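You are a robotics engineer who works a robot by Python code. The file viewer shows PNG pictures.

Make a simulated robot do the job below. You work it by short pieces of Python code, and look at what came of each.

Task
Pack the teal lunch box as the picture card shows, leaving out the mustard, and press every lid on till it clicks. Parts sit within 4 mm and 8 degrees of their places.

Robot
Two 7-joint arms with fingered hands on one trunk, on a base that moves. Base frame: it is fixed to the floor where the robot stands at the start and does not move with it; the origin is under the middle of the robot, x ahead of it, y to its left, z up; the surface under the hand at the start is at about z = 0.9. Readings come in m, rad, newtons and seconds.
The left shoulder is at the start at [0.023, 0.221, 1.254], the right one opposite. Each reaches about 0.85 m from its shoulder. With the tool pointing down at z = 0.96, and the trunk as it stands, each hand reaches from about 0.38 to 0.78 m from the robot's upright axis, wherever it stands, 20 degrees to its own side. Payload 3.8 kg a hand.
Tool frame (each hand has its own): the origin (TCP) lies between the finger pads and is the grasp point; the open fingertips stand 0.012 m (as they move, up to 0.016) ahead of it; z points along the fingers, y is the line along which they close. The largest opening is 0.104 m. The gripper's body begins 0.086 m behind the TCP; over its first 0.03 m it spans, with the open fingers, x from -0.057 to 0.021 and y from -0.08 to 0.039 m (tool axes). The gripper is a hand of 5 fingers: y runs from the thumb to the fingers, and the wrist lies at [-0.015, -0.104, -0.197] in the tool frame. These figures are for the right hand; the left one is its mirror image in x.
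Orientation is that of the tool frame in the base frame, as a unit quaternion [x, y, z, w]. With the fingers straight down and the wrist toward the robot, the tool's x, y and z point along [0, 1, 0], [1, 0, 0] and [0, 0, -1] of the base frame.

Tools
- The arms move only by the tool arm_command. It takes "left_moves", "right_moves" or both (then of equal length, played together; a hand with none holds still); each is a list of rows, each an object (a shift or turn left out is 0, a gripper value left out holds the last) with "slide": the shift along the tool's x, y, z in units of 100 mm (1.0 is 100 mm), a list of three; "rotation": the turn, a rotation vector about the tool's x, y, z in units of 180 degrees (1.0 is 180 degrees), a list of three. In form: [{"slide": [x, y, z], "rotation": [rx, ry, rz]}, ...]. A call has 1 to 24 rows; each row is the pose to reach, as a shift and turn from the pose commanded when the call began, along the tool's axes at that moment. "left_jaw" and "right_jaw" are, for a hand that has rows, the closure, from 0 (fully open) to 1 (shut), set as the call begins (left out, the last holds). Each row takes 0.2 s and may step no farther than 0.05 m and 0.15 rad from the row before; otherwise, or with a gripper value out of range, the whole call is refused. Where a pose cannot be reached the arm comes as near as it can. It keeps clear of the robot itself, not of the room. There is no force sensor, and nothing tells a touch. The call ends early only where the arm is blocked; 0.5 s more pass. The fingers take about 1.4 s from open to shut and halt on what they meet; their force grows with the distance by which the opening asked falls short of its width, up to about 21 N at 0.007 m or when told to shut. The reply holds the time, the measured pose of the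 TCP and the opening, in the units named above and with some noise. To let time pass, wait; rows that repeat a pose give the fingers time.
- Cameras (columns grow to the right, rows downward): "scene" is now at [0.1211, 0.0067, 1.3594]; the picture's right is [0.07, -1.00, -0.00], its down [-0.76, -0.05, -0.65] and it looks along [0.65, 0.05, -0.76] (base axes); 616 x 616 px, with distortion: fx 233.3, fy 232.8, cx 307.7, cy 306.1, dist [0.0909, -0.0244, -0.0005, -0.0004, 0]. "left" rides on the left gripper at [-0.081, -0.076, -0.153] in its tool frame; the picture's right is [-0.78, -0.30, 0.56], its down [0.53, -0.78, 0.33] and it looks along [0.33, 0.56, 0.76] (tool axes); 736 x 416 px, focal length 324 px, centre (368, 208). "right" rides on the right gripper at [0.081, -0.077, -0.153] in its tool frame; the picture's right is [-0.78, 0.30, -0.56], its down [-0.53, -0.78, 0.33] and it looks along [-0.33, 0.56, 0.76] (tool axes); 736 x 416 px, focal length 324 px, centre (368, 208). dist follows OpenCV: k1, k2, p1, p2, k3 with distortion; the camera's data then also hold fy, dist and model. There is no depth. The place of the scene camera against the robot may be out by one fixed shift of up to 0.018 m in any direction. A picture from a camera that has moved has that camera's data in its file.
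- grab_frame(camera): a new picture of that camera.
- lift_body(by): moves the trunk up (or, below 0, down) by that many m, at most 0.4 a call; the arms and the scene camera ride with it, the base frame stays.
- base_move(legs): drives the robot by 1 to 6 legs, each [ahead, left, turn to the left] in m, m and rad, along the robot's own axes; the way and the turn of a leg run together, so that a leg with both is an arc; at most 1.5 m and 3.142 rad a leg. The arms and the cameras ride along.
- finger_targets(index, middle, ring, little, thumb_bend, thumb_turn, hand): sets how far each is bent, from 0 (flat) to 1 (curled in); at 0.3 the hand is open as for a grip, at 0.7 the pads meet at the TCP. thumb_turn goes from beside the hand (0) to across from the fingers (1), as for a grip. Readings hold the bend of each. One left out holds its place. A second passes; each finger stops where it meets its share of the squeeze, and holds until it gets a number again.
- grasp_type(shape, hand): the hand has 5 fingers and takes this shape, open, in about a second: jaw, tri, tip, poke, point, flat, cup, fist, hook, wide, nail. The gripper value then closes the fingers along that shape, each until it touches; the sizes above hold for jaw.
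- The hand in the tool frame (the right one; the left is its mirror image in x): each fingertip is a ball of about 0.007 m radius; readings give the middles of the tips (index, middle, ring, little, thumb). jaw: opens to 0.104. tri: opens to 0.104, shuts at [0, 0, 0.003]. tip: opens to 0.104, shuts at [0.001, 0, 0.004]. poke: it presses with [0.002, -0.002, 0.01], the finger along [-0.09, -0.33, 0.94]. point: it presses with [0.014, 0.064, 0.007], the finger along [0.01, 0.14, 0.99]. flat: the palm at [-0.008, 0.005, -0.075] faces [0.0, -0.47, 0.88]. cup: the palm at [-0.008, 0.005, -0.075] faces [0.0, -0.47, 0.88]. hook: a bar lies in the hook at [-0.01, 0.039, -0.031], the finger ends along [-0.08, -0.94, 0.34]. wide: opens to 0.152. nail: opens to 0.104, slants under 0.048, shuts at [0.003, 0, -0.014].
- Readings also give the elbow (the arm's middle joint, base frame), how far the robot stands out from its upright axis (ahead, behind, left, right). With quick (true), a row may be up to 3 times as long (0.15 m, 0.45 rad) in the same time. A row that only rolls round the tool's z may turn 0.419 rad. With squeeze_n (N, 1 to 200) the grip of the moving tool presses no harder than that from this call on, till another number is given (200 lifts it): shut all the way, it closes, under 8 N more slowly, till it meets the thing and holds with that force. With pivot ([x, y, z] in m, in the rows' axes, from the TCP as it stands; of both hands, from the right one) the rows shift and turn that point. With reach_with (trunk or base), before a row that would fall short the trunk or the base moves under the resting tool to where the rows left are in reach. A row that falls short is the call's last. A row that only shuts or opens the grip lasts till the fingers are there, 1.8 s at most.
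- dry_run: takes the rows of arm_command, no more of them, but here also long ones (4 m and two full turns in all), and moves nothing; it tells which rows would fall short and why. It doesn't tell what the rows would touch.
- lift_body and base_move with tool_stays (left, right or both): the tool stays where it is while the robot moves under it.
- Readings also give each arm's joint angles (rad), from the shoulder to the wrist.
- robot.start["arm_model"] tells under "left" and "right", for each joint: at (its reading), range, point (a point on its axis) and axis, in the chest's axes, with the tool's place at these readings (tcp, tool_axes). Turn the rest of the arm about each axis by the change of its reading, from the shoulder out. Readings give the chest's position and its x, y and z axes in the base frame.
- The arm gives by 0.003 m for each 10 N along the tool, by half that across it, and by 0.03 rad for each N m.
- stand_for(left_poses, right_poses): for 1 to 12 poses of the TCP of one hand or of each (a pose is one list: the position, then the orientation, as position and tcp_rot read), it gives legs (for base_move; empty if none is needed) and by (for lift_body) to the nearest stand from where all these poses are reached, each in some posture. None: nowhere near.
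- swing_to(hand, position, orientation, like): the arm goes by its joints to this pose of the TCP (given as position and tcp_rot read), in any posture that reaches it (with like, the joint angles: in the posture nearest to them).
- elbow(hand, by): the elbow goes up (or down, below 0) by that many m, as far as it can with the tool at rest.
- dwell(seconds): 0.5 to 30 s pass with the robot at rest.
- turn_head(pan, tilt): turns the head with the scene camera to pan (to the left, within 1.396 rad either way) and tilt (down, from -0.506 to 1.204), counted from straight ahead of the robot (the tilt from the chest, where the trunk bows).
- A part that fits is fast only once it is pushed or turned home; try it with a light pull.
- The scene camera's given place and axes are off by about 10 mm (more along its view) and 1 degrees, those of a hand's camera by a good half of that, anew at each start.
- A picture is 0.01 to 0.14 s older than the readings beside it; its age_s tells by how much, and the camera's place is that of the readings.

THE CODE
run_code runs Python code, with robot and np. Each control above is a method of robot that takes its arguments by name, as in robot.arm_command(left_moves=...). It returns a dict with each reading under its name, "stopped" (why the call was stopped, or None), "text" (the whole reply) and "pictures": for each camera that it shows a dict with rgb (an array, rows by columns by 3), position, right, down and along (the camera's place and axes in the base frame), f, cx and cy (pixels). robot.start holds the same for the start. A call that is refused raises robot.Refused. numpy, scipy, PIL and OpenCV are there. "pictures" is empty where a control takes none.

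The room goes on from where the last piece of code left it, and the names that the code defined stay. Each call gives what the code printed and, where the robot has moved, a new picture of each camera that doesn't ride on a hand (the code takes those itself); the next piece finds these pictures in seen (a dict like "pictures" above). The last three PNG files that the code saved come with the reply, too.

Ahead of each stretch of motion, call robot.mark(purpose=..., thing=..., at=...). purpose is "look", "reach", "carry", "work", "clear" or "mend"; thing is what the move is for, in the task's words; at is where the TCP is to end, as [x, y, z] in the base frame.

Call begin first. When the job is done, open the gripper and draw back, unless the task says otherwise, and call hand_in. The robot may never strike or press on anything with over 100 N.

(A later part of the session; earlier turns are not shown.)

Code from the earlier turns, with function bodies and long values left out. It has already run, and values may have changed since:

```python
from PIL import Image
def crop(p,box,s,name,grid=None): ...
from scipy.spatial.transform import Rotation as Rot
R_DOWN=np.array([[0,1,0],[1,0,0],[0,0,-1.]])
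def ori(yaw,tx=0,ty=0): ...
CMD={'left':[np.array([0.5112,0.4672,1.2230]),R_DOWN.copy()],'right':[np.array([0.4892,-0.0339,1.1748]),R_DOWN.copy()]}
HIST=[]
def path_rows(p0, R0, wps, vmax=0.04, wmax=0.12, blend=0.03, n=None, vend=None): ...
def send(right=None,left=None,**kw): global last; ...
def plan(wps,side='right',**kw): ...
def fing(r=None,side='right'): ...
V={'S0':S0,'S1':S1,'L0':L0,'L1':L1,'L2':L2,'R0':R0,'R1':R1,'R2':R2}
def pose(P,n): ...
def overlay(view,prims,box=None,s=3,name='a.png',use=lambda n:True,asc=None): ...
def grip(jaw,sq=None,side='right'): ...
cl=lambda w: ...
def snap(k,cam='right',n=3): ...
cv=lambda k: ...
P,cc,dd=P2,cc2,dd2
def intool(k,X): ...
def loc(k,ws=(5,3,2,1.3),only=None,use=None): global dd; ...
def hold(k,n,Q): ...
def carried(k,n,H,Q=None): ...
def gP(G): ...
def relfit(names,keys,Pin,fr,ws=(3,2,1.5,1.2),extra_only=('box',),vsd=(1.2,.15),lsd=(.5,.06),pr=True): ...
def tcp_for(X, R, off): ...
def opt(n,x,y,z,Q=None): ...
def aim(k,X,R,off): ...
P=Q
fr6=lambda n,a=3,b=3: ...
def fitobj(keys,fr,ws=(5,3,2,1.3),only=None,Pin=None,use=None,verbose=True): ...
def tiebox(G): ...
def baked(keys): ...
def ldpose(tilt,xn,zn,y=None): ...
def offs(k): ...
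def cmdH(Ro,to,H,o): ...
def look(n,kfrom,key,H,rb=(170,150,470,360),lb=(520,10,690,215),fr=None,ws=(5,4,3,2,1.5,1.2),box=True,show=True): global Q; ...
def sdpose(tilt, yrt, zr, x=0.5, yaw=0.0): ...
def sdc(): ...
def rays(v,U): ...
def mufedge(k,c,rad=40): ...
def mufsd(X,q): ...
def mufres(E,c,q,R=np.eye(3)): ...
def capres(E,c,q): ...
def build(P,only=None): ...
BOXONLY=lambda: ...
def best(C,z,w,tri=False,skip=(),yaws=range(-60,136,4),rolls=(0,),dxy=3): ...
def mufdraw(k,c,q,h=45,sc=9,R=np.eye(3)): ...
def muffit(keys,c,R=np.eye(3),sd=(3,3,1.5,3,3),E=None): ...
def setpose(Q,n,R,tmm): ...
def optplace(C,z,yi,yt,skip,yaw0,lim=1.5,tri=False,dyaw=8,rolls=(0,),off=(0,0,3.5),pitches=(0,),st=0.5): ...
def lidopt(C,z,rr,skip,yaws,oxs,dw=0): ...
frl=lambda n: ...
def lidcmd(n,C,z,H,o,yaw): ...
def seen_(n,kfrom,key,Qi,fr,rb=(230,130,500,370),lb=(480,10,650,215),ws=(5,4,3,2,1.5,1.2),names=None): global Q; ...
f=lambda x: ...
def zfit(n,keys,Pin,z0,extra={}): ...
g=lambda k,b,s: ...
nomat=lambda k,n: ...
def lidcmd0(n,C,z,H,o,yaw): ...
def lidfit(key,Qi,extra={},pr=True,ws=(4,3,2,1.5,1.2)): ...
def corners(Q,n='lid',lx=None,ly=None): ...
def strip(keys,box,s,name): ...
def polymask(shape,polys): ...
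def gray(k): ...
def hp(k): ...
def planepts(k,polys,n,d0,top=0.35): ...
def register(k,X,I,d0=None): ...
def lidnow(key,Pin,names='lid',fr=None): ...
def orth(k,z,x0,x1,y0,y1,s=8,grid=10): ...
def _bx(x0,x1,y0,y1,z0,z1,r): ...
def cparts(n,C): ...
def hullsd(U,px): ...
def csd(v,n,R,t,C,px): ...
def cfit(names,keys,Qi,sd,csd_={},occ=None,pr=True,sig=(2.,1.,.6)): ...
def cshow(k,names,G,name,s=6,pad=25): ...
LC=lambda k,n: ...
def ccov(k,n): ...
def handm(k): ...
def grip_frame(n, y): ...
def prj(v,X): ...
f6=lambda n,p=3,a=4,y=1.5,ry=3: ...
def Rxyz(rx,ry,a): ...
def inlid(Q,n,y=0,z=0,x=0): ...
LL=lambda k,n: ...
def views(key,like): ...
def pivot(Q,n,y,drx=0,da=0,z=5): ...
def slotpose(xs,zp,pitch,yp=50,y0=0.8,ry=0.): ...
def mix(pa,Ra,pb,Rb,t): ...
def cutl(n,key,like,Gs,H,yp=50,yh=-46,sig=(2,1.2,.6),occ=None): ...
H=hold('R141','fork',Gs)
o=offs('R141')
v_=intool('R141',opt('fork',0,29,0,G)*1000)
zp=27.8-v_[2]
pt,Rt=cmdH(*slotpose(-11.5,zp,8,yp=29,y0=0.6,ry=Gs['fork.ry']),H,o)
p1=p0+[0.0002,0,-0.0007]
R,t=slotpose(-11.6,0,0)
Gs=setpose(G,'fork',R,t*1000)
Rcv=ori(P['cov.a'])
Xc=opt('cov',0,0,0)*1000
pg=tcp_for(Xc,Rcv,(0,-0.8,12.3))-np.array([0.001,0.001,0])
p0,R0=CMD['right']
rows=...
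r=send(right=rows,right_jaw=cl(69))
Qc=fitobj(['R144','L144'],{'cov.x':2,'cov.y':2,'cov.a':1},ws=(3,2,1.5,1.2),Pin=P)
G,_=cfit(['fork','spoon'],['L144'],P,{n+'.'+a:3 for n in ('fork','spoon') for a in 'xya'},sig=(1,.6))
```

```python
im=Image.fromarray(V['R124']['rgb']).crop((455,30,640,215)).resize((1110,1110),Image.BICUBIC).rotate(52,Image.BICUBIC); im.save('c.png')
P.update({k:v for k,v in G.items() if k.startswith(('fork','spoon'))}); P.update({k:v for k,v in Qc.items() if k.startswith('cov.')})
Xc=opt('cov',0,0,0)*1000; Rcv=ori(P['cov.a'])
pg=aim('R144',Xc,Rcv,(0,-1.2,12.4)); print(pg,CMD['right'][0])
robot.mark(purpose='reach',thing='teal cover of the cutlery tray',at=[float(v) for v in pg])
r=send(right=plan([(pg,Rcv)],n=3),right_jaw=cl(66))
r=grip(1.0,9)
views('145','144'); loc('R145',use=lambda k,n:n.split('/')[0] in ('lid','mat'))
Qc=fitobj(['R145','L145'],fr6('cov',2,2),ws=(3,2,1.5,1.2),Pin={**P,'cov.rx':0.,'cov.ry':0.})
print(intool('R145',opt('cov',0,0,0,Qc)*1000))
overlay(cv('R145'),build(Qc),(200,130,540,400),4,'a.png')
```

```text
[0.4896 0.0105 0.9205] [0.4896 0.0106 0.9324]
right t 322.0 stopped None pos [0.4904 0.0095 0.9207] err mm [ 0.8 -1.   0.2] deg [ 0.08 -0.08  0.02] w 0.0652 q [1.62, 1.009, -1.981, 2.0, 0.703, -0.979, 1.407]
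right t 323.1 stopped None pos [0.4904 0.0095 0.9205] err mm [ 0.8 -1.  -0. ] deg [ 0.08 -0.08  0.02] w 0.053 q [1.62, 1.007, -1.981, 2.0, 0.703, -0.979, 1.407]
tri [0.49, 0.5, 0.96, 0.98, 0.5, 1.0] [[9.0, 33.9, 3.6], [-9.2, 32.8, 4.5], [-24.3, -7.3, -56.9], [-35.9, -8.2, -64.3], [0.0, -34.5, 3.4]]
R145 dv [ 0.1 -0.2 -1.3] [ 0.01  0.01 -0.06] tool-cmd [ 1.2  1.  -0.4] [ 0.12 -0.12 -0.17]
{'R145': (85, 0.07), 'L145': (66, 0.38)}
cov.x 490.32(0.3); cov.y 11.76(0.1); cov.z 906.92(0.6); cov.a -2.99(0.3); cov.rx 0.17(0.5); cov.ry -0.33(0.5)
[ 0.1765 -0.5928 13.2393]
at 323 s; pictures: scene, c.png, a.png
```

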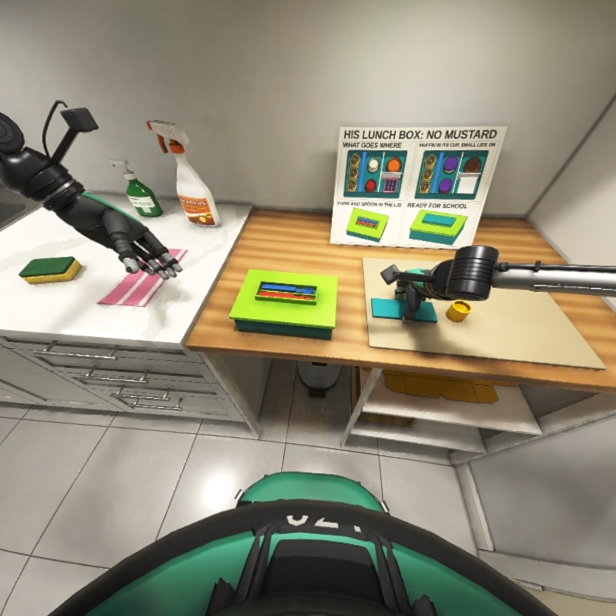

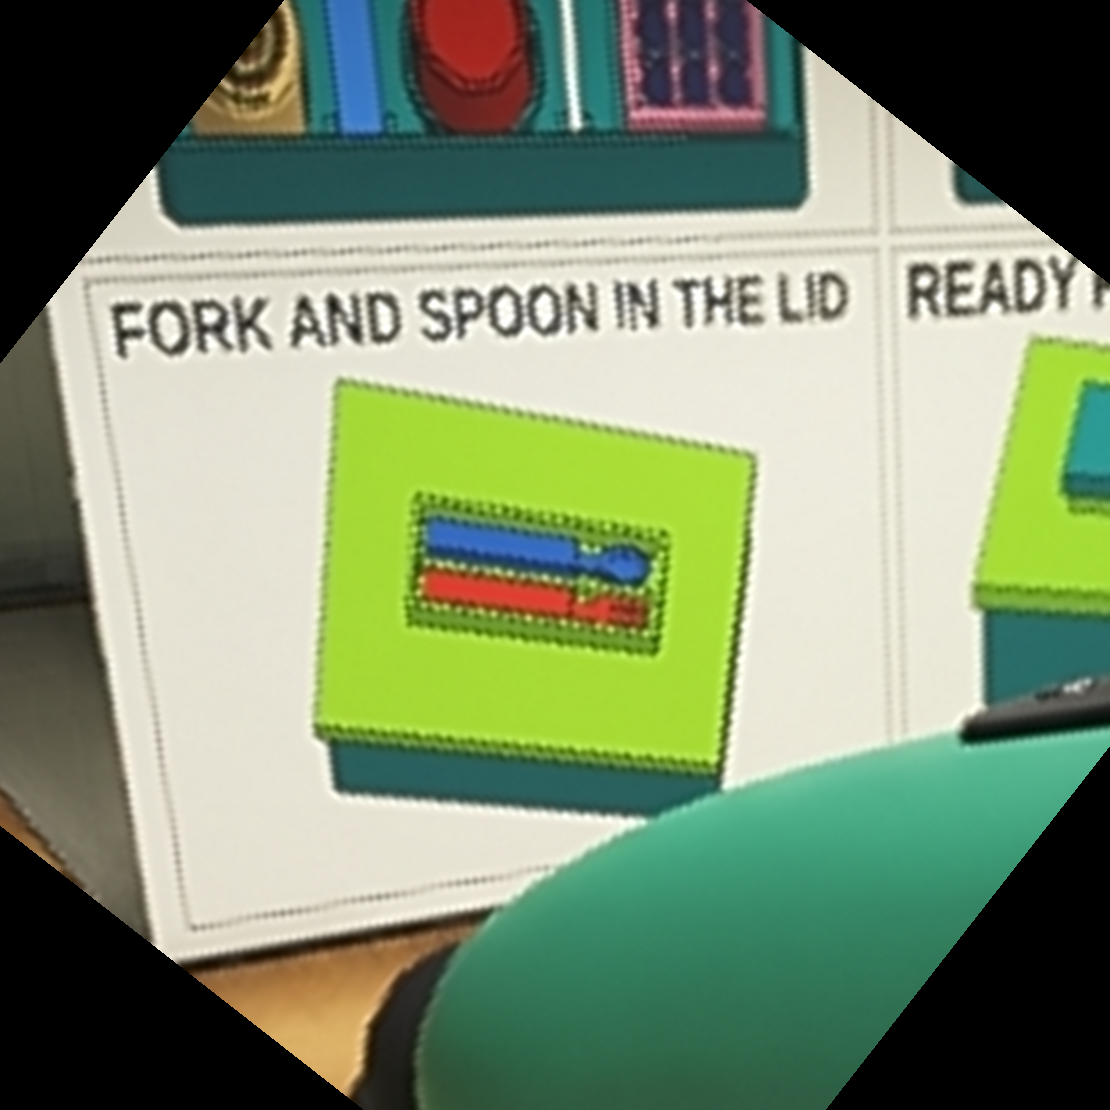

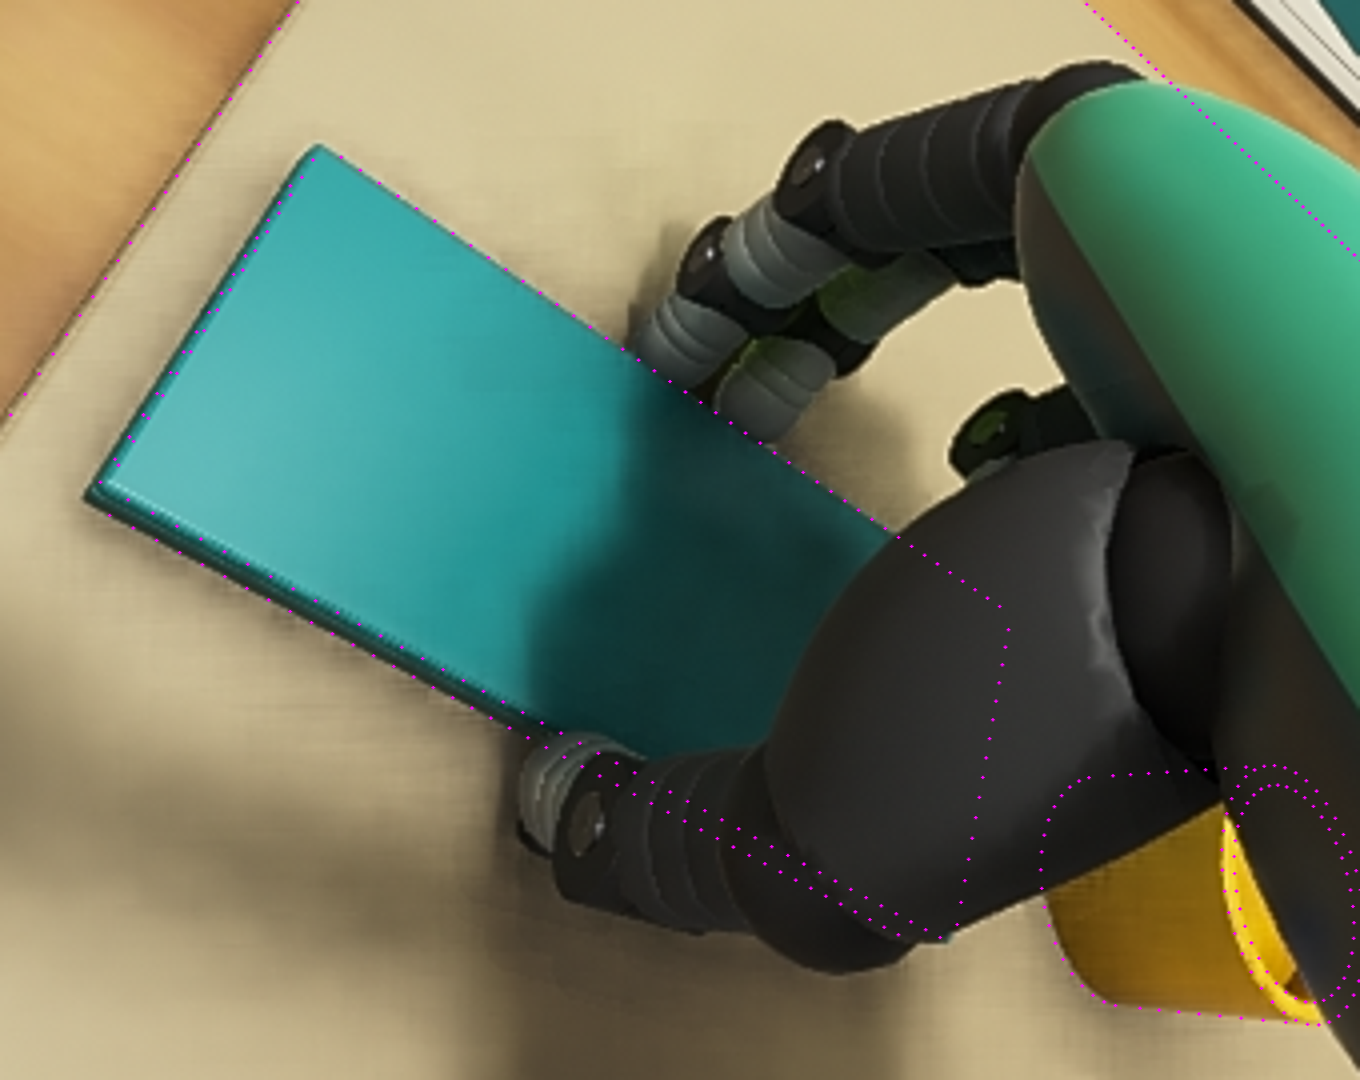

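```python
Qc.update({'cov.z':907.1,'cov.rx':0.,'cov.ry':0.}); H=hold('R145','cov',Qc)
ZT=P['lid.z']+P['lid.h']+P['lid.th']; print(ZT)
def covpose(z,dx=0,dy=0): return Rxyz(0,0,P['lid.a']),opt('lid',dx,dy,z-P['lid.z'])
pt,Rt=cmdH(*covpose(ZT+6),H,(np.array([.0004,.0007,-.0003]),np.eye(3))); print(pt)
p0,R0=CMD['right']
robot.mark(purpose='carry',thing='teal cover of the cutlery tray',at=[float(v) for v in pt-[0,0,.0106]])
rows=[(p0+[0,0,0.003],R0),(p0+[0,0,0.010],R0)]+path_rows(p0+[0,0,0.010],R0,[(np.array([p0[0]-.002,p0[1]+.02,1.008]),R0),(np.array([pt[0],pt[1]-.02,1.008]),Rt),(pt,Rt)],vmax=0.035,blend=[0.04,0.02]); print(len(rows))
r=send(right=rows); fing(r)
def covfit(key,Qi,like='128',pr=True,fr=None):
    views(key,like); G=dict(Qi)
    G=relfit(['cov'],['R'+key,'L'+key],G,fr or fr6('cov',3,2),ws=(4,3,2,1.5,1.2),extra_only=('lid',),lsd=(.3,.03),pr=False)
    covrep(G); return G
def covrep(G):
    Rl_,tl_=pose(G,'lid'); o_=[]
    for sx,sy in ((0,0),(1,1),(1,-1),(-1,1),(-1,-1)):
        v=Rl_.T@(opt('cov',sx*28,sy*71,0,G)-tl_)*1000-[sx*28,sy*71,G['lid.h']+G['lid.th']]; o_.append(str((sx,sy))+str(v.round(1)))
    print(' '.join(o_))
views('146','128'); loc('R146',use=LL)
Qe=carried('R146','cov',H,Qc); covrep(Qe)
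Qv=covfit('146',Qe,like='146')
overlay(cv('R146'),build(Qv),(180,110,540,400),4,'a.png'); overlay(cv('L146'),build(Qv),(480,70,700,210),6,'b.png')
```

```text
975.3535880595556
[0.4781 0.2841 0.9947]
14
right t 326.3 stopped None pos [0.4788 0.2839 0.9946] err mm [ 0.7 -0.2 -0.1] deg [-0.11  0.29  0.01] w 0.0421 q [1.688, 0.197, -1.805, 1.693, 0.953, -1.372, 1.686]
tri [0.53, 0.53, 1.0, 1.0, 0.53, 1.0] [[8.5, 29.4, 4.0], [-9.2, 28.8, 4.0], [-24.8, -5.8, -65.2], [-36.4, -5.0, -71.3], [0.5, -30.5, 2.9]]
R146 dv [-0.4 -0.7  1.2] [ 0.05  0.06 -0.12] tool-cmd [-0.3  0.4  0.1] [-0.13  0.17 -0.05]
(0, 0)[-0.7 -0.4  6.4] (1, 1)[-0.7 -0.4  6.1] (1, -1)[-0.8 -0.4  6.5] (-1, 1)[-0.7 -0.4  6.3] (-1, -1)[-0.8 -0.4  6.6]
(0, 0)[-3.7 -0.3  6.2] (1, 1)[-4.1 -0.1  4.7] (1, -1)[-3.3 -0.1  6.8] (-1, 1)[-4.1 -0.4  5.6] (-1, -1)[-3.2 -0.4  7.7]
at 326 s; pictures: scene, a.png, b.png
```

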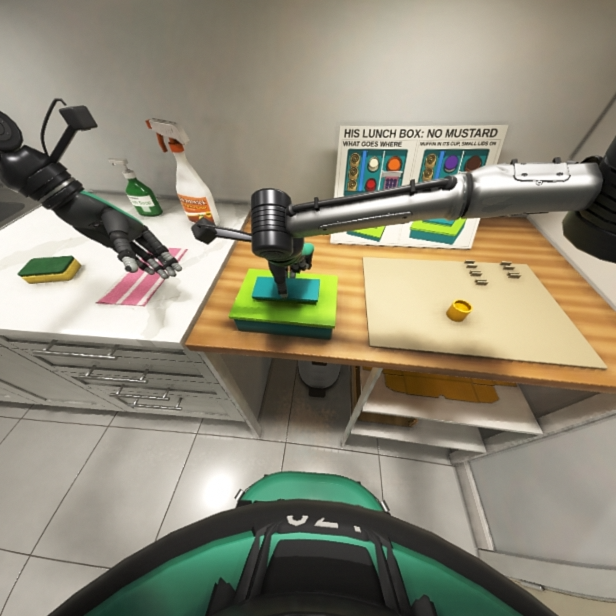

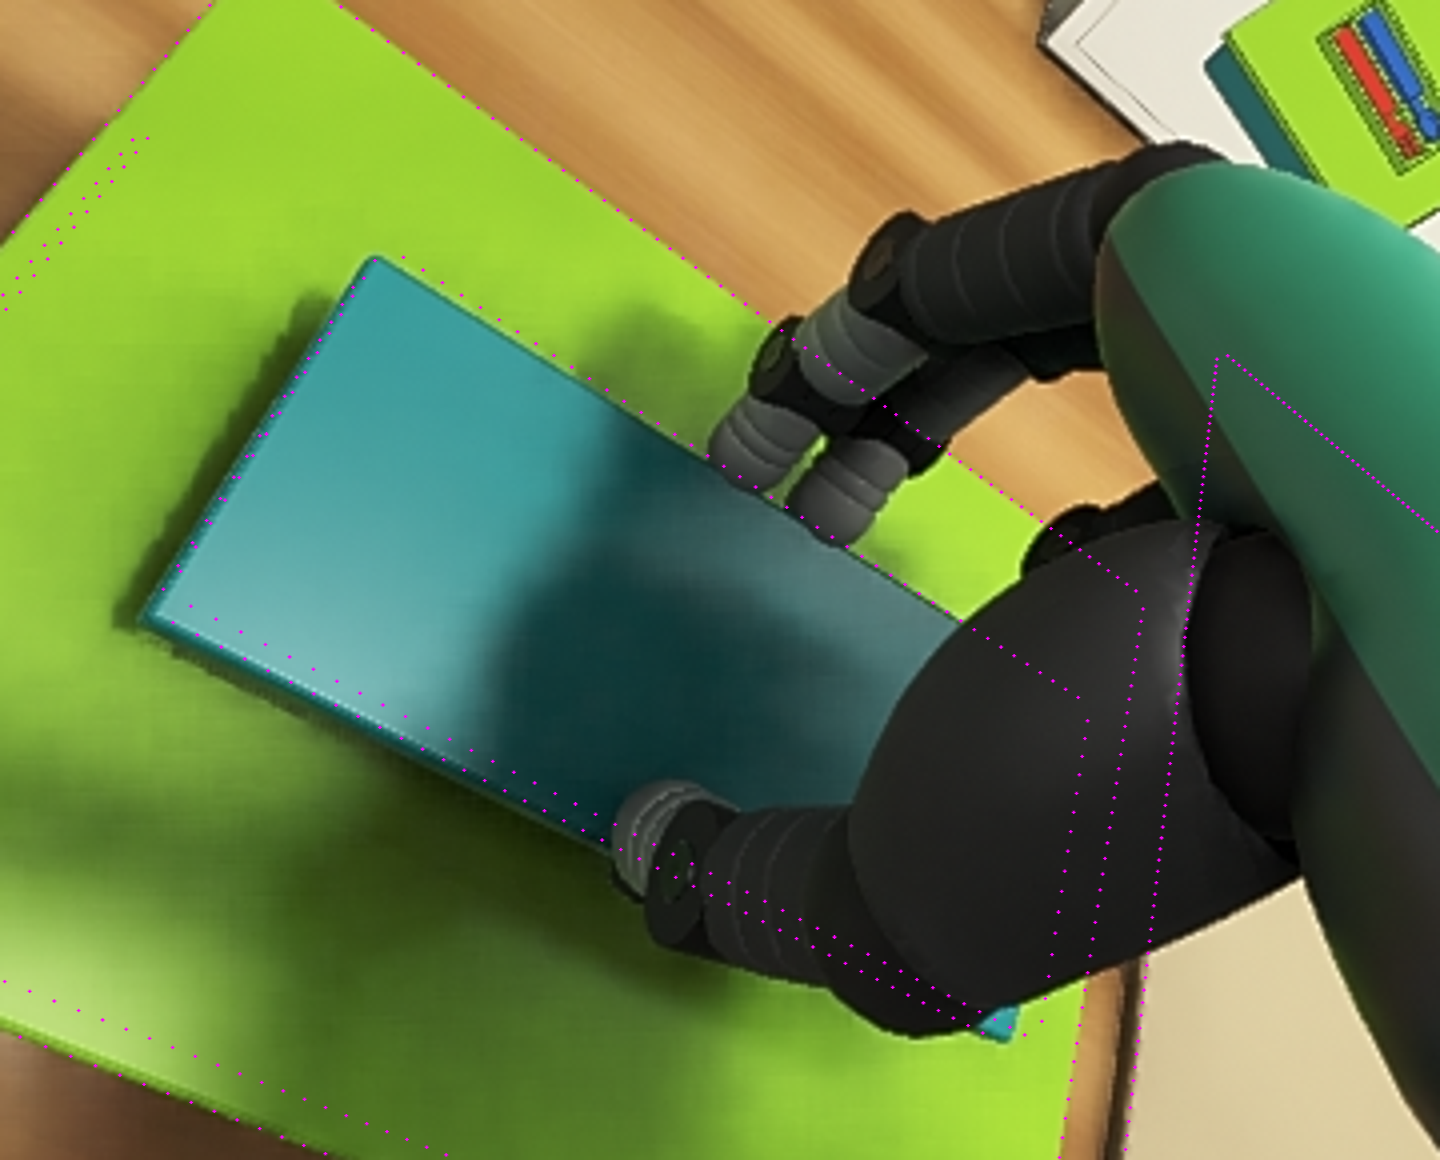

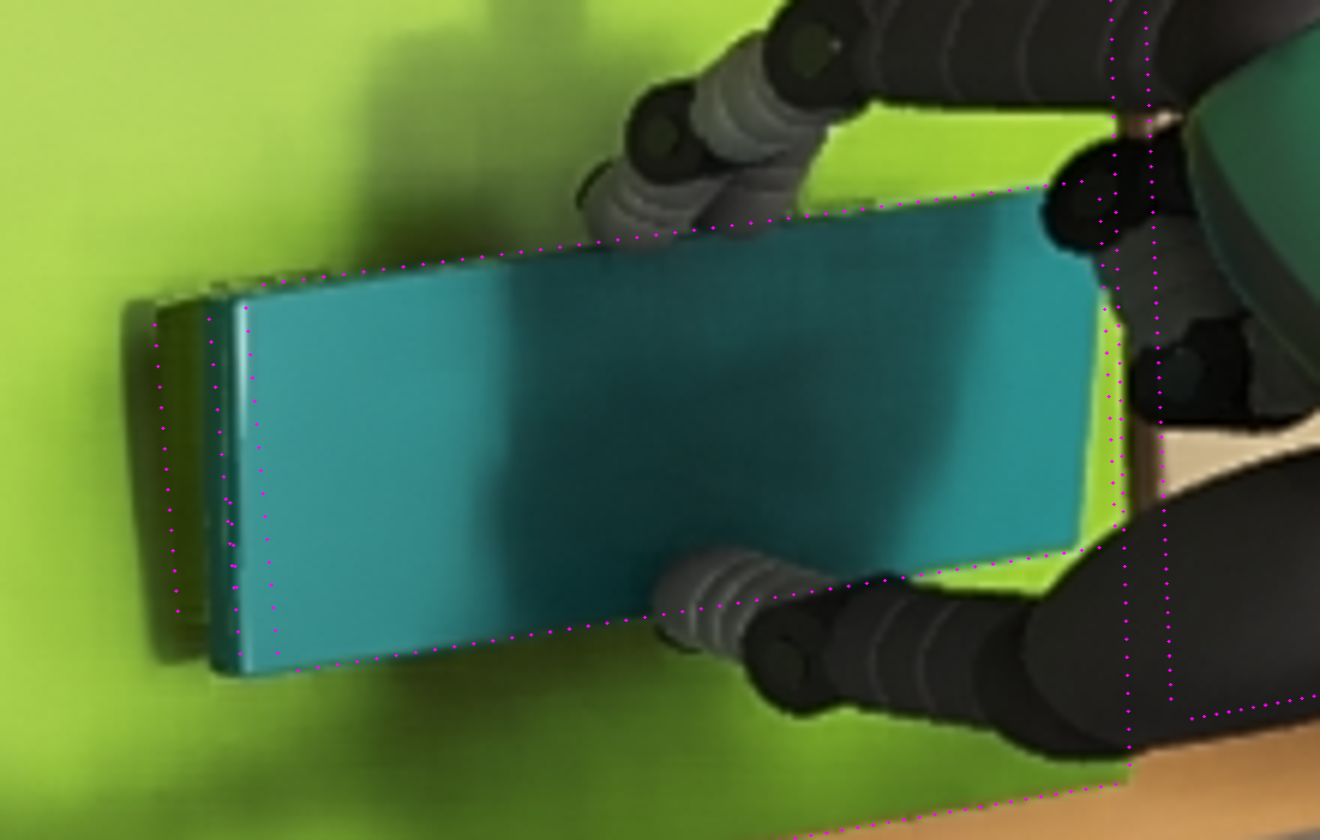

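```python
loc('R146',use=LL); dd['L146']=dd['L129'].copy()
best=[]
for ry in (-6,-10,-14):
    G=dict(Qe); G['cov.ry']=ry; G['cov.z']-=abs(ry)*.4; G['cov.x']-=2
    G=fitobj(['R146','L146'],fr6('cov',4,6),ws=(5,4,3,2,1.5,1.2),Pin=G); covrep(G); best.append(G)
Qv=best[1]
overlay(cv('R146'),build(Qv),(180,110,540,400),4,'a.png'); overlay(cv('L146'),build(Qv),(480,70,700,210),6,'b.png')
snap('S146','scene'); crop(V['S146'],(230,250,350,330),10,'c.png')
```

```text
R146 dv [-0.1 -0.6  1.1] [ 0.02  0.08 -0.11] tool-cmd [-0.1  0.4 -0. ] [-0.15  0.19 -0.08]
{'R146': (79, 0.23), 'L146': (108, 0.34)}
cov.x 474.79(0.1); cov.y 284.91(0.2); cov.z 978.22(0.3); cov.a -2.74(0.1); cov.rx -2.06(0.2); cov.ry -5.91(0.7)
(0, 0)[-3.2 -0.3  2.9] (1, 1)[-3.9 -0.   3.2] (1, -1)[-2.7  0.1  8.3] (-1, 1)[-3.6 -0.7 -2.6] (-1, -1)[-2.4 -0.6  2.5]
{'R146': (80, 0.24), 'L146': (109, 0.28)}
cov.x 474.85(0.1); cov.y 284.98(0.2); cov.z 978.12(0.3); cov.a -2.79(0.1); cov.rx -2.18(0.2); cov.ry -6.24(0.6)
(0, 0)[-3.1 -0.3  2.8] (1, 1)[-3.8  0.   3.1] (1, -1)[-2.7  0.1  8.5] (-1, 1)[-3.5 -0.6 -3. ] (-1, -1)[-2.4 -0.5  2.4]
{'R146': (72, 0.44), 'L146': (112, 0.23)}
cov.x 474.71(0.1); cov.y 285.03(0.2); cov.z 978.22(0.2); cov.a -2.57(0.2); cov.rx -2.33(0.2); cov.ry -7.95(0.9)
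(0, 0)[-3.2 -0.2  2.9] (1, 1)[-4.2  0.2  3.9] (1, -1)[-2.8  0.3  9.6] (-1, 1)[-3.7 -0.7 -3.9] (-1, -1)[-2.3 -0.6  1.9]
at 326 s; pictures: a.png, b.png, c.png
```

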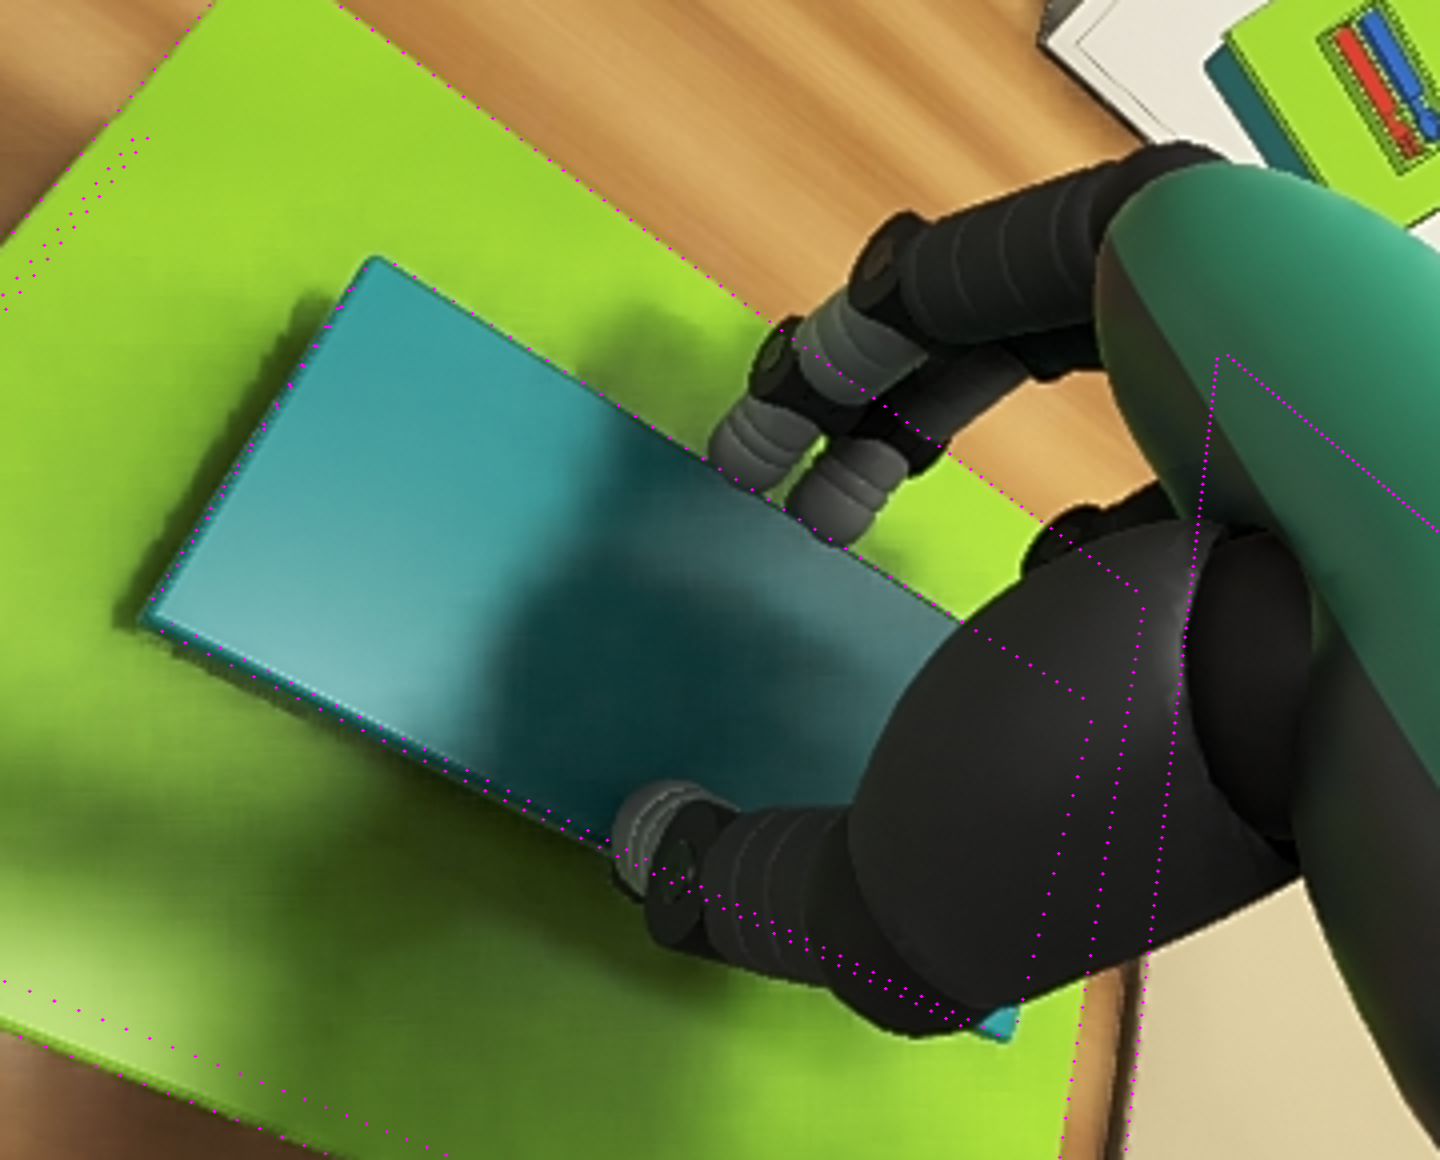

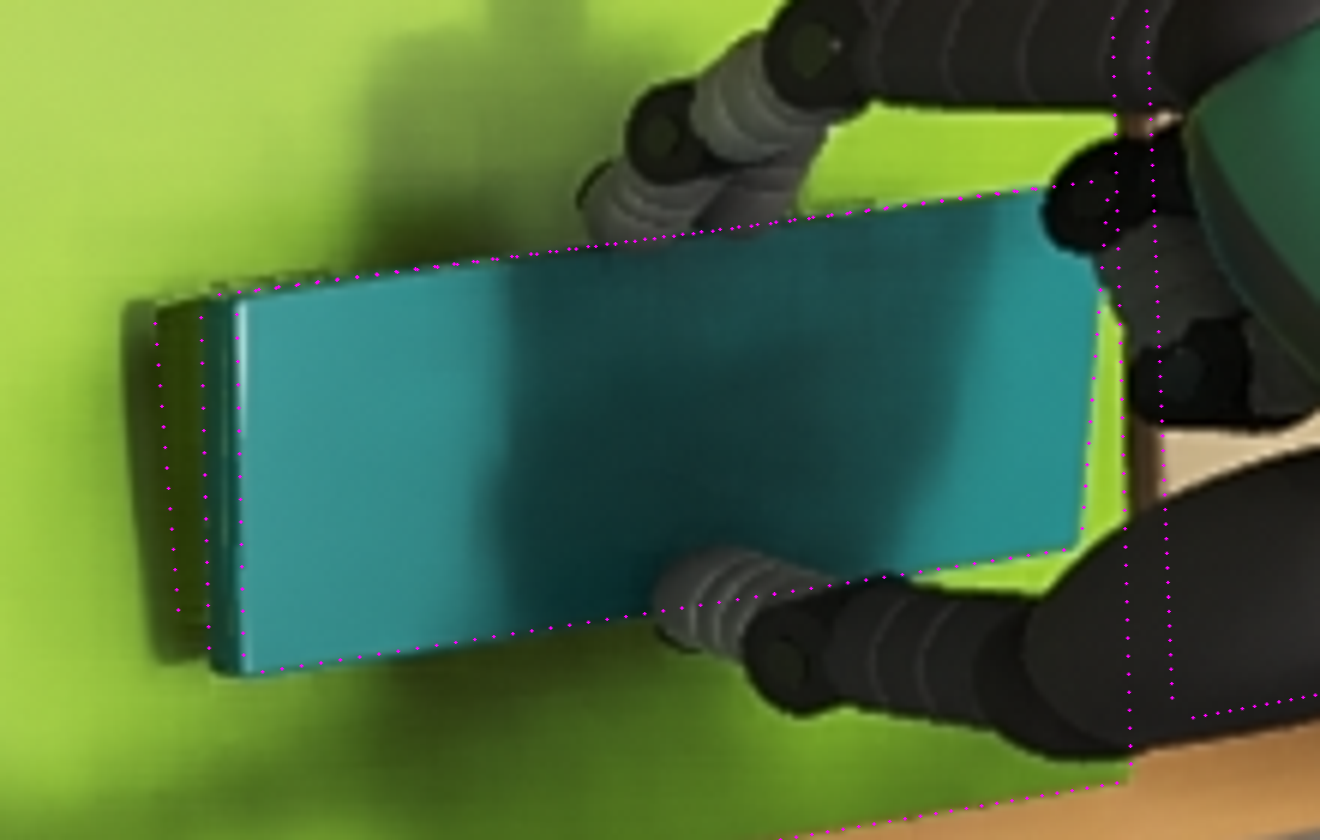

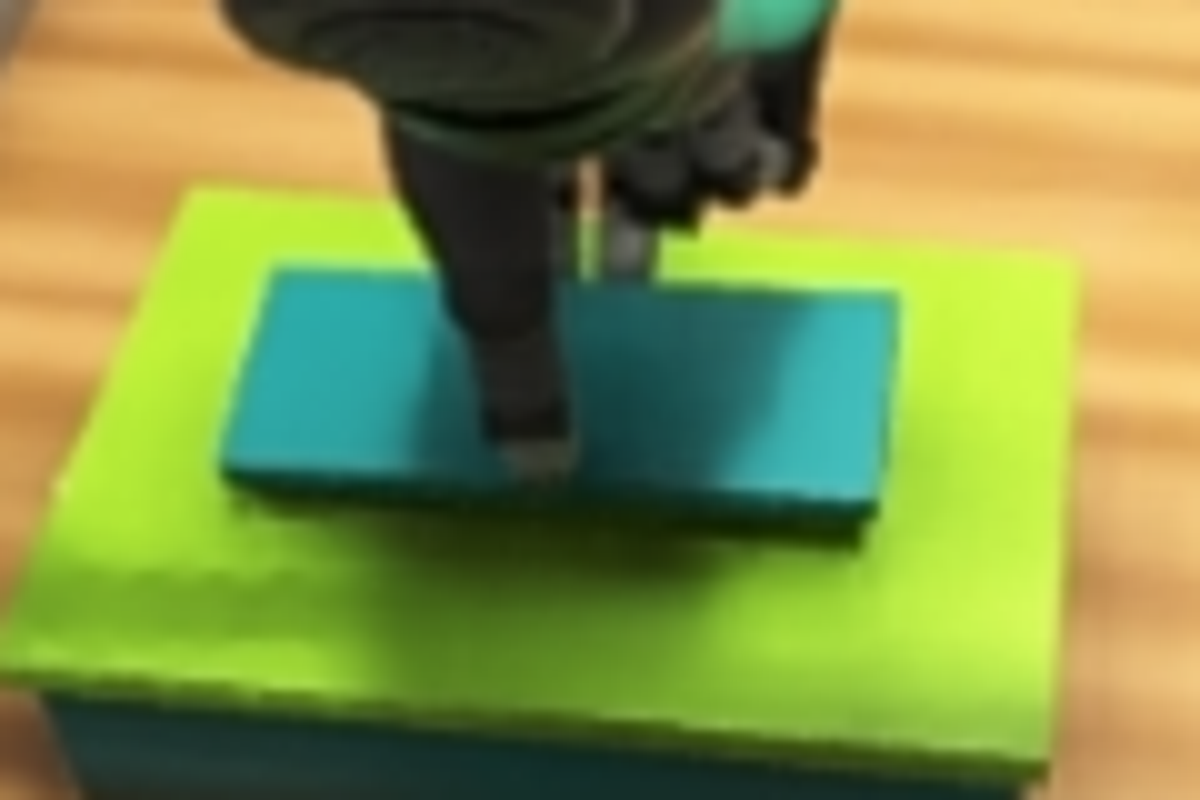

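```python
loc('S146',use=lambda k,n:n.split('/')[0] in ('lid','mat'))
Qv=fitobj(['R146','L146','S146'],fr6('cov',4,6),ws=(3,2,1.5,1.2),Pin=Qv); covrep(Qv)
H=hold('R146','cov',Qv); o=offs('R146')
def covp(zc,rx,ry,dx=0.,dy=0.): return Rxyz(rx,ry,P['lid.a']),opt('lid',dx,dy,ZT+zc-P['lid.z'])
rx,ry=Qv['cov.rx'],Qv['cov.ry']; zc=Qv['cov.z']-ZT
seq=[covp(zc+.3,rx,ry,-1.3),covp(zc,rx*.6,ry,.3),covp(0.6,0,ry,.4),covp(-1.3,0,ry*.6,.3),covp(-3.0,0,ry*.2,.1),covp(-3.8,0,0,0)]
rows=[cmdH(R_,t_,H,o) for R_,t_ in seq]
for p_,R_ in rows: print((p_*1000).round(1),np.degrees(Rot.from_matrix(R_@R_DOWN.T).as_rotvec()).round(1))
robot.mark(purpose='carry',thing='teal cover of the cutlery tray',at=[float(v) for v in rows[-1][0]])
r=send(right=rows); fing(r)
views('147','146'); loc('R147',use=LL); snap('S147','scene'); loc('S147',use=lambda k,n:n.split('/')[0] in ('lid','mat'))
Qe=carried('R147','cov',H,Qv); covrep(Qe)
Qv=fitobj(['R147','L147','S147'],fr6('cov',4,4),ws=(5,4,3,2,1.5,1.2),Pin=Qe); covrep(Qv)
overlay(cv('R147'),build(Qv),(180,110,540,400),4,'a.png'); overlay(cv('L147'),build(Qv),(480,70,700,210),6,'b.png'); crop(V['S147'],(230,250,350,330),10,'c.png')
```

```text
S146 dv [ 0.4 -0.2 -0.6] [ 0.07  0.08 -0.02] tool-cmd  
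{'R146': (84, 0.44), 'L146': (109, 0.24), 'S146': (113, 0.22)}
cov.x 474.87(0.1); cov.y 285.03(0.2); cov.z 978.09(0.2); cov.a -2.78(0.1); cov.rx -2.29(0.2); cov.ry -6.80(0.6)
(0, 0)[-3.1 -0.2  2.7] (1, 1)[-3.8  0.1  3.2] (1, -1)[-2.8  0.2  8.9] (-1, 1)[-3.4 -0.6 -3.4] (-1, -1)[-2.4 -0.5  2.2]
[479.9 284.2 995. ] [ 0.1 -0.1 -3.9]
[481.5 283.8 994.7] [ 1.  -0.1 -3.8]
[481.6 283.4 992.5] [ 2.4 -0.2 -3.7]
[482.3 283.4 990.5] [ 2.5  2.5 -3.7]
[482.8 283.3 988.6] [ 2.5  5.3 -3.8]
[483.1 283.3 987.7] [ 2.6  6.6 -3.8]
right t 327.8 stopped None pos [0.4838 0.2831 0.9887] err mm [ 0.7 -0.2  1. ] deg [ 0.17  0.02 -0.2 ] w 0.0421 q [1.648, 0.218, -1.758, 1.614, 1.054, -1.321, 1.592]
tri [0.53, 0.53, 1.0, 1.0, 0.53, 1.0] [[8.5, 29.4, 4.0], [-9.2, 28.8, 4.0], [-24.8, -5.8, -65.2], [-36.4, -5.0, -71.3], [0.5, -30.5, 2.9]]
R147 dv [ 0.1 -0.5  0.9] [ 0.01  0.06 -0.09] tool-cmd [0.6 0.6 0.3] [ 0.13  0.06 -0.12]
S147 dv [ 0.3  0.  -0.6] [ 0.07  0.09 -0.03] tool-cmd  
(0, 0)[ 0.8  0.4 -3.4] (1, 1)[ 0.8  0.4 -3. ] (1, -1)[ 0.7  0.4 -3.7] (-1, 1)[ 0.8  0.4 -3.1] (-1, -1)[ 0.7  0.4 -3.8]
{'R147': (91, 0.2), 'L147': (82, 0.2), 'S147': (117, 0.16)}
cov.x 478.89(0.1); cov.y 285.23(0.1); cov.z 971.38(0.3); cov.a -3.65(0.1); cov.rx 0.01(0.2); cov.ry -0.51(0.5)
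(0, 0)[ 0.9  0.2 -4. ] (1, 1)[ 1.1  0.1 -3.7] (1, -1)[ 0.7  0.1 -3.7] (-1, 1)[ 1.1  0.3 -4.2] (-1, -1)[ 0.7  0.3 -4.2]
at 328 s; pictures: scene, a.png, b.png, c.png
```

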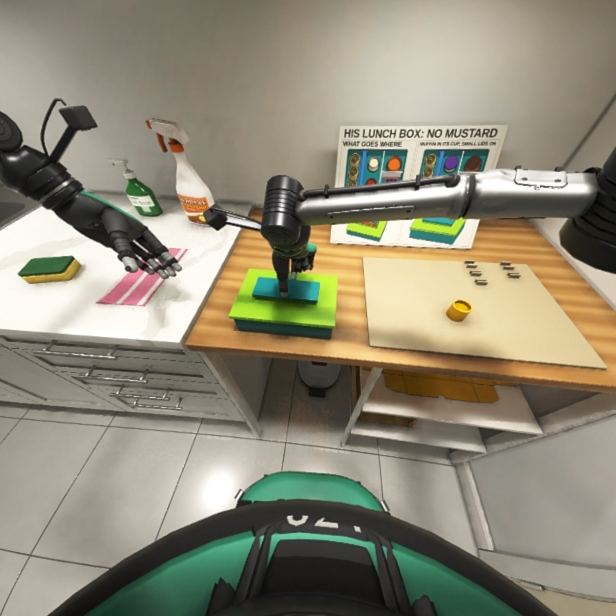

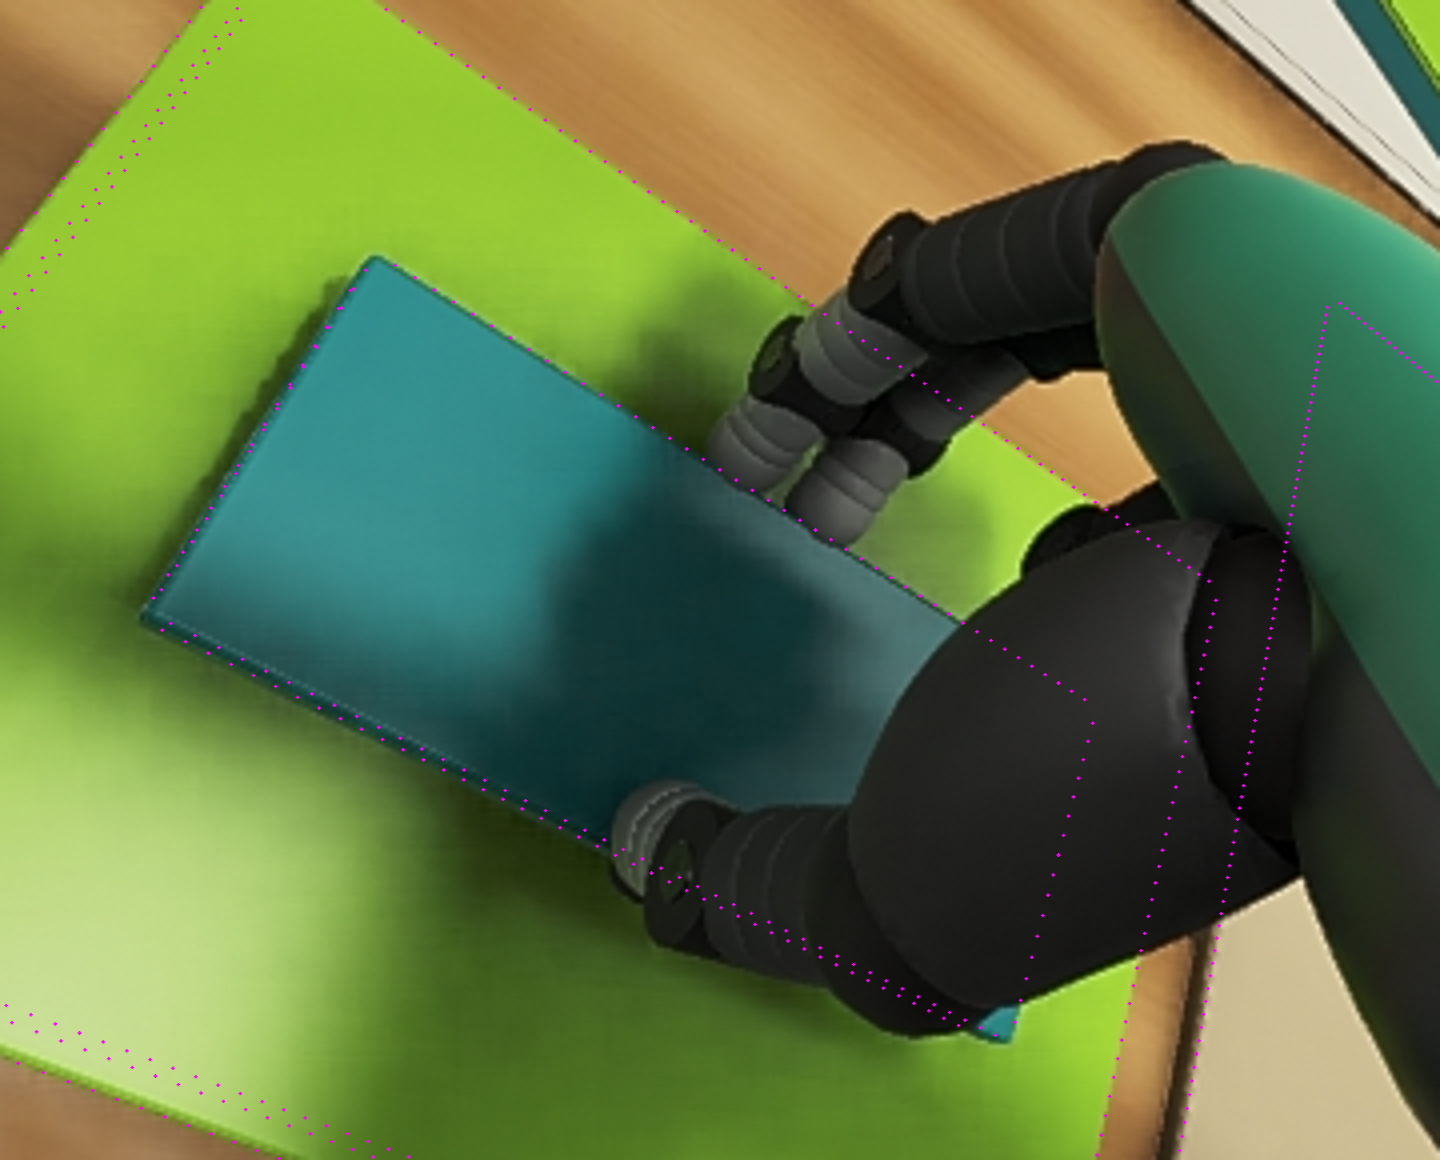

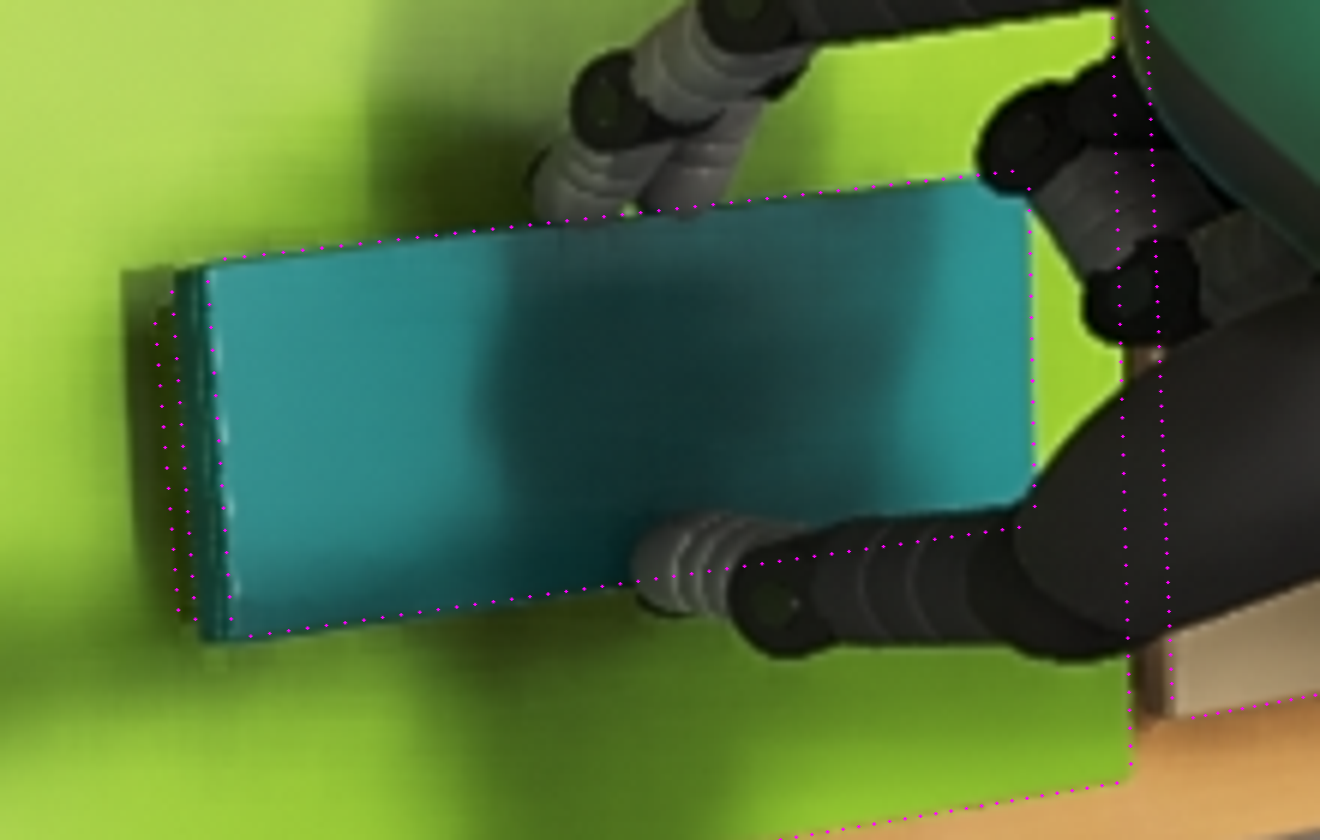

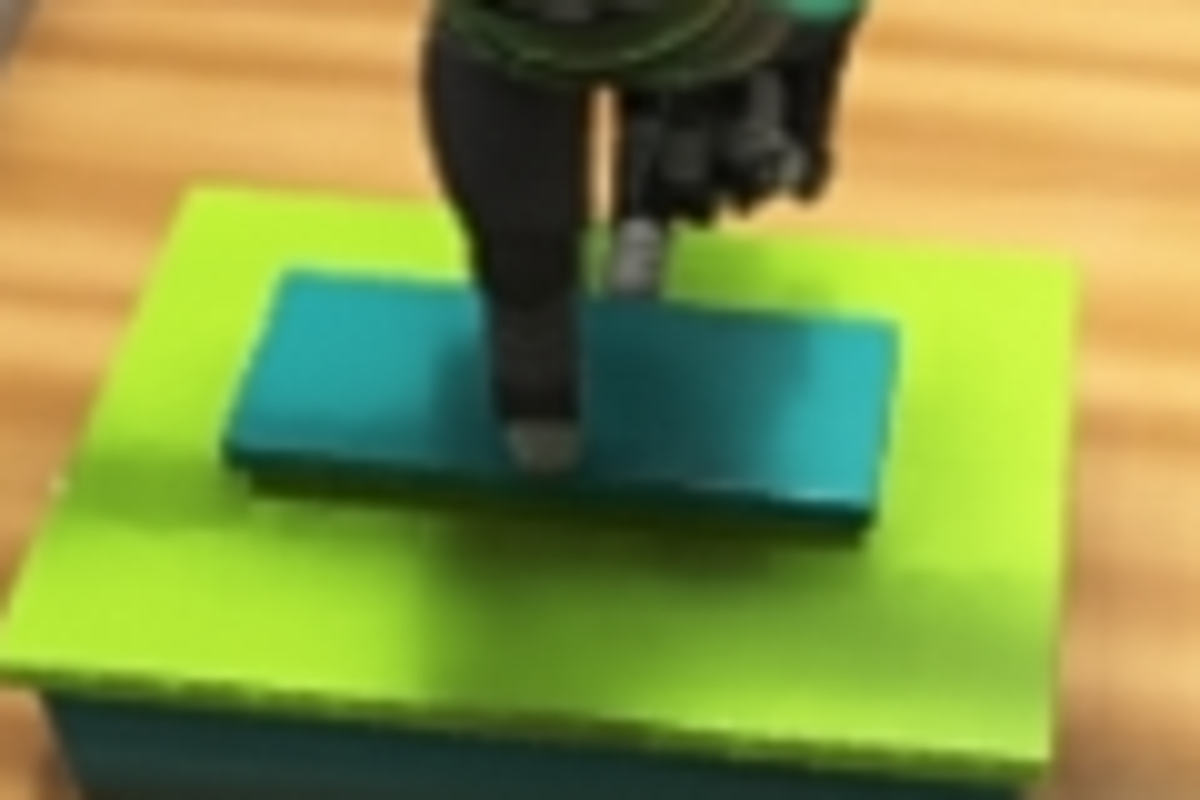

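```python
for t,c,r_ in HIST:
    if r_.get('right_shape')=='poke': print(round(t,1),(c['right'][0]*1000).round(1),np.degrees(Rot.from_matrix(c['right'][1]@R_DOWN.T).as_rotvec()).round(1),(np.array(r_['right_position'])*1000).round(1),(np.array(r_['right_fingertips'])[0]*1000).round(1))
p0,R0=CMD['right']; p1=p0+[-0.0006,0,-0.0005]
robot.mark(purpose='clear',thing='teal cover of the cutlery tray',at=[float(v) for v in p1+[0,0,.025]])
r=send(right=[(p1,R0)]*4,right_jaw=cl(68)); fing(r)
views('148','147'); loc('R148',use=LL)
Q48=fitobj(['R148','L148'],fr6('cov',2,2),ws=(3,2,1.5,1.2),Pin=Qv); covrep(Q48)
overlay(cv('R148'),build(Q48),(180,110,540,400),4,'a.png')
```

```text
257.3 [437.7 220.1 946.1] [ 0.   0.  86.6] [439.  222.9 955.6] [ 2.8 -2.   1.4]
259.2 [445.8 294.3 963.2] [ 0.   0.  86.6] [444.9 295.  963.1] [2.1 0.7 2.8]
260.8 [445.7 294.6 944.2] [ 0.   0.  86.6] [446.8 297.  952.8] [ 2.3 -2.6  1.7]
261.9 [445.8 294.3 963.2] [ 0.   0.  86.6] [445.5 293.9 962.5] [2.  0.2 2.9]
263.4 [437.5 221.1 980. ] [ 0.   0.  86.6] [437.5 219.9 980.2] [ 1.5 -0.4  2.7]
267.3 [602.  -42.  969.2] [ 0.   0.  -2.8] [603.2 -43.2 969.1] [ 1.5 -0.4  2.7]
right t 329.8 stopped None pos [0.4831 0.2839 0.9861] err mm [ 0.6  0.6 -1.1] deg [ 0.16 -0.14 -0.2 ] w 0.068 q [1.648, 0.22, -1.759, 1.62, 1.049, -1.323, 1.599]
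tri [0.44, 0.44, 0.95, 0.96, 0.44, 0.99] [[8.5, 40.8, 4.5], [-7.4, 40.2, 4.4], [-25.0, -7.5, -55.1], [-36.6, -7.8, -61.4], [-0.1, -41.2, 3.7]]
R148 dv [-0.5 -0.   0.2] [ 0.    0.01 -0.08] tool-cmd [0.2 0.9 0.5] [ 0.15 -0.1  -0.15]
{'R148': (105, 0.16), 'L148': (104, 0.25)}
cov.x 477.93(0.1); cov.y 285.02(0.1); cov.z 971.33(0.3); cov.a -3.78(0.1); cov.rx -0.24(0.2); cov.ry -0.11(0.6)
(0, 0)[-0. -0. -4.] (1, 1)[ 0.4 -0.2 -4.3] (1, -1)[-0.4 -0.2 -3.7] (-1, 1)[ 0.4  0.1 -4.4] (-1, -1)[-0.4  0.1 -3.8]
at 330 s; pictures: scene, a.png
```

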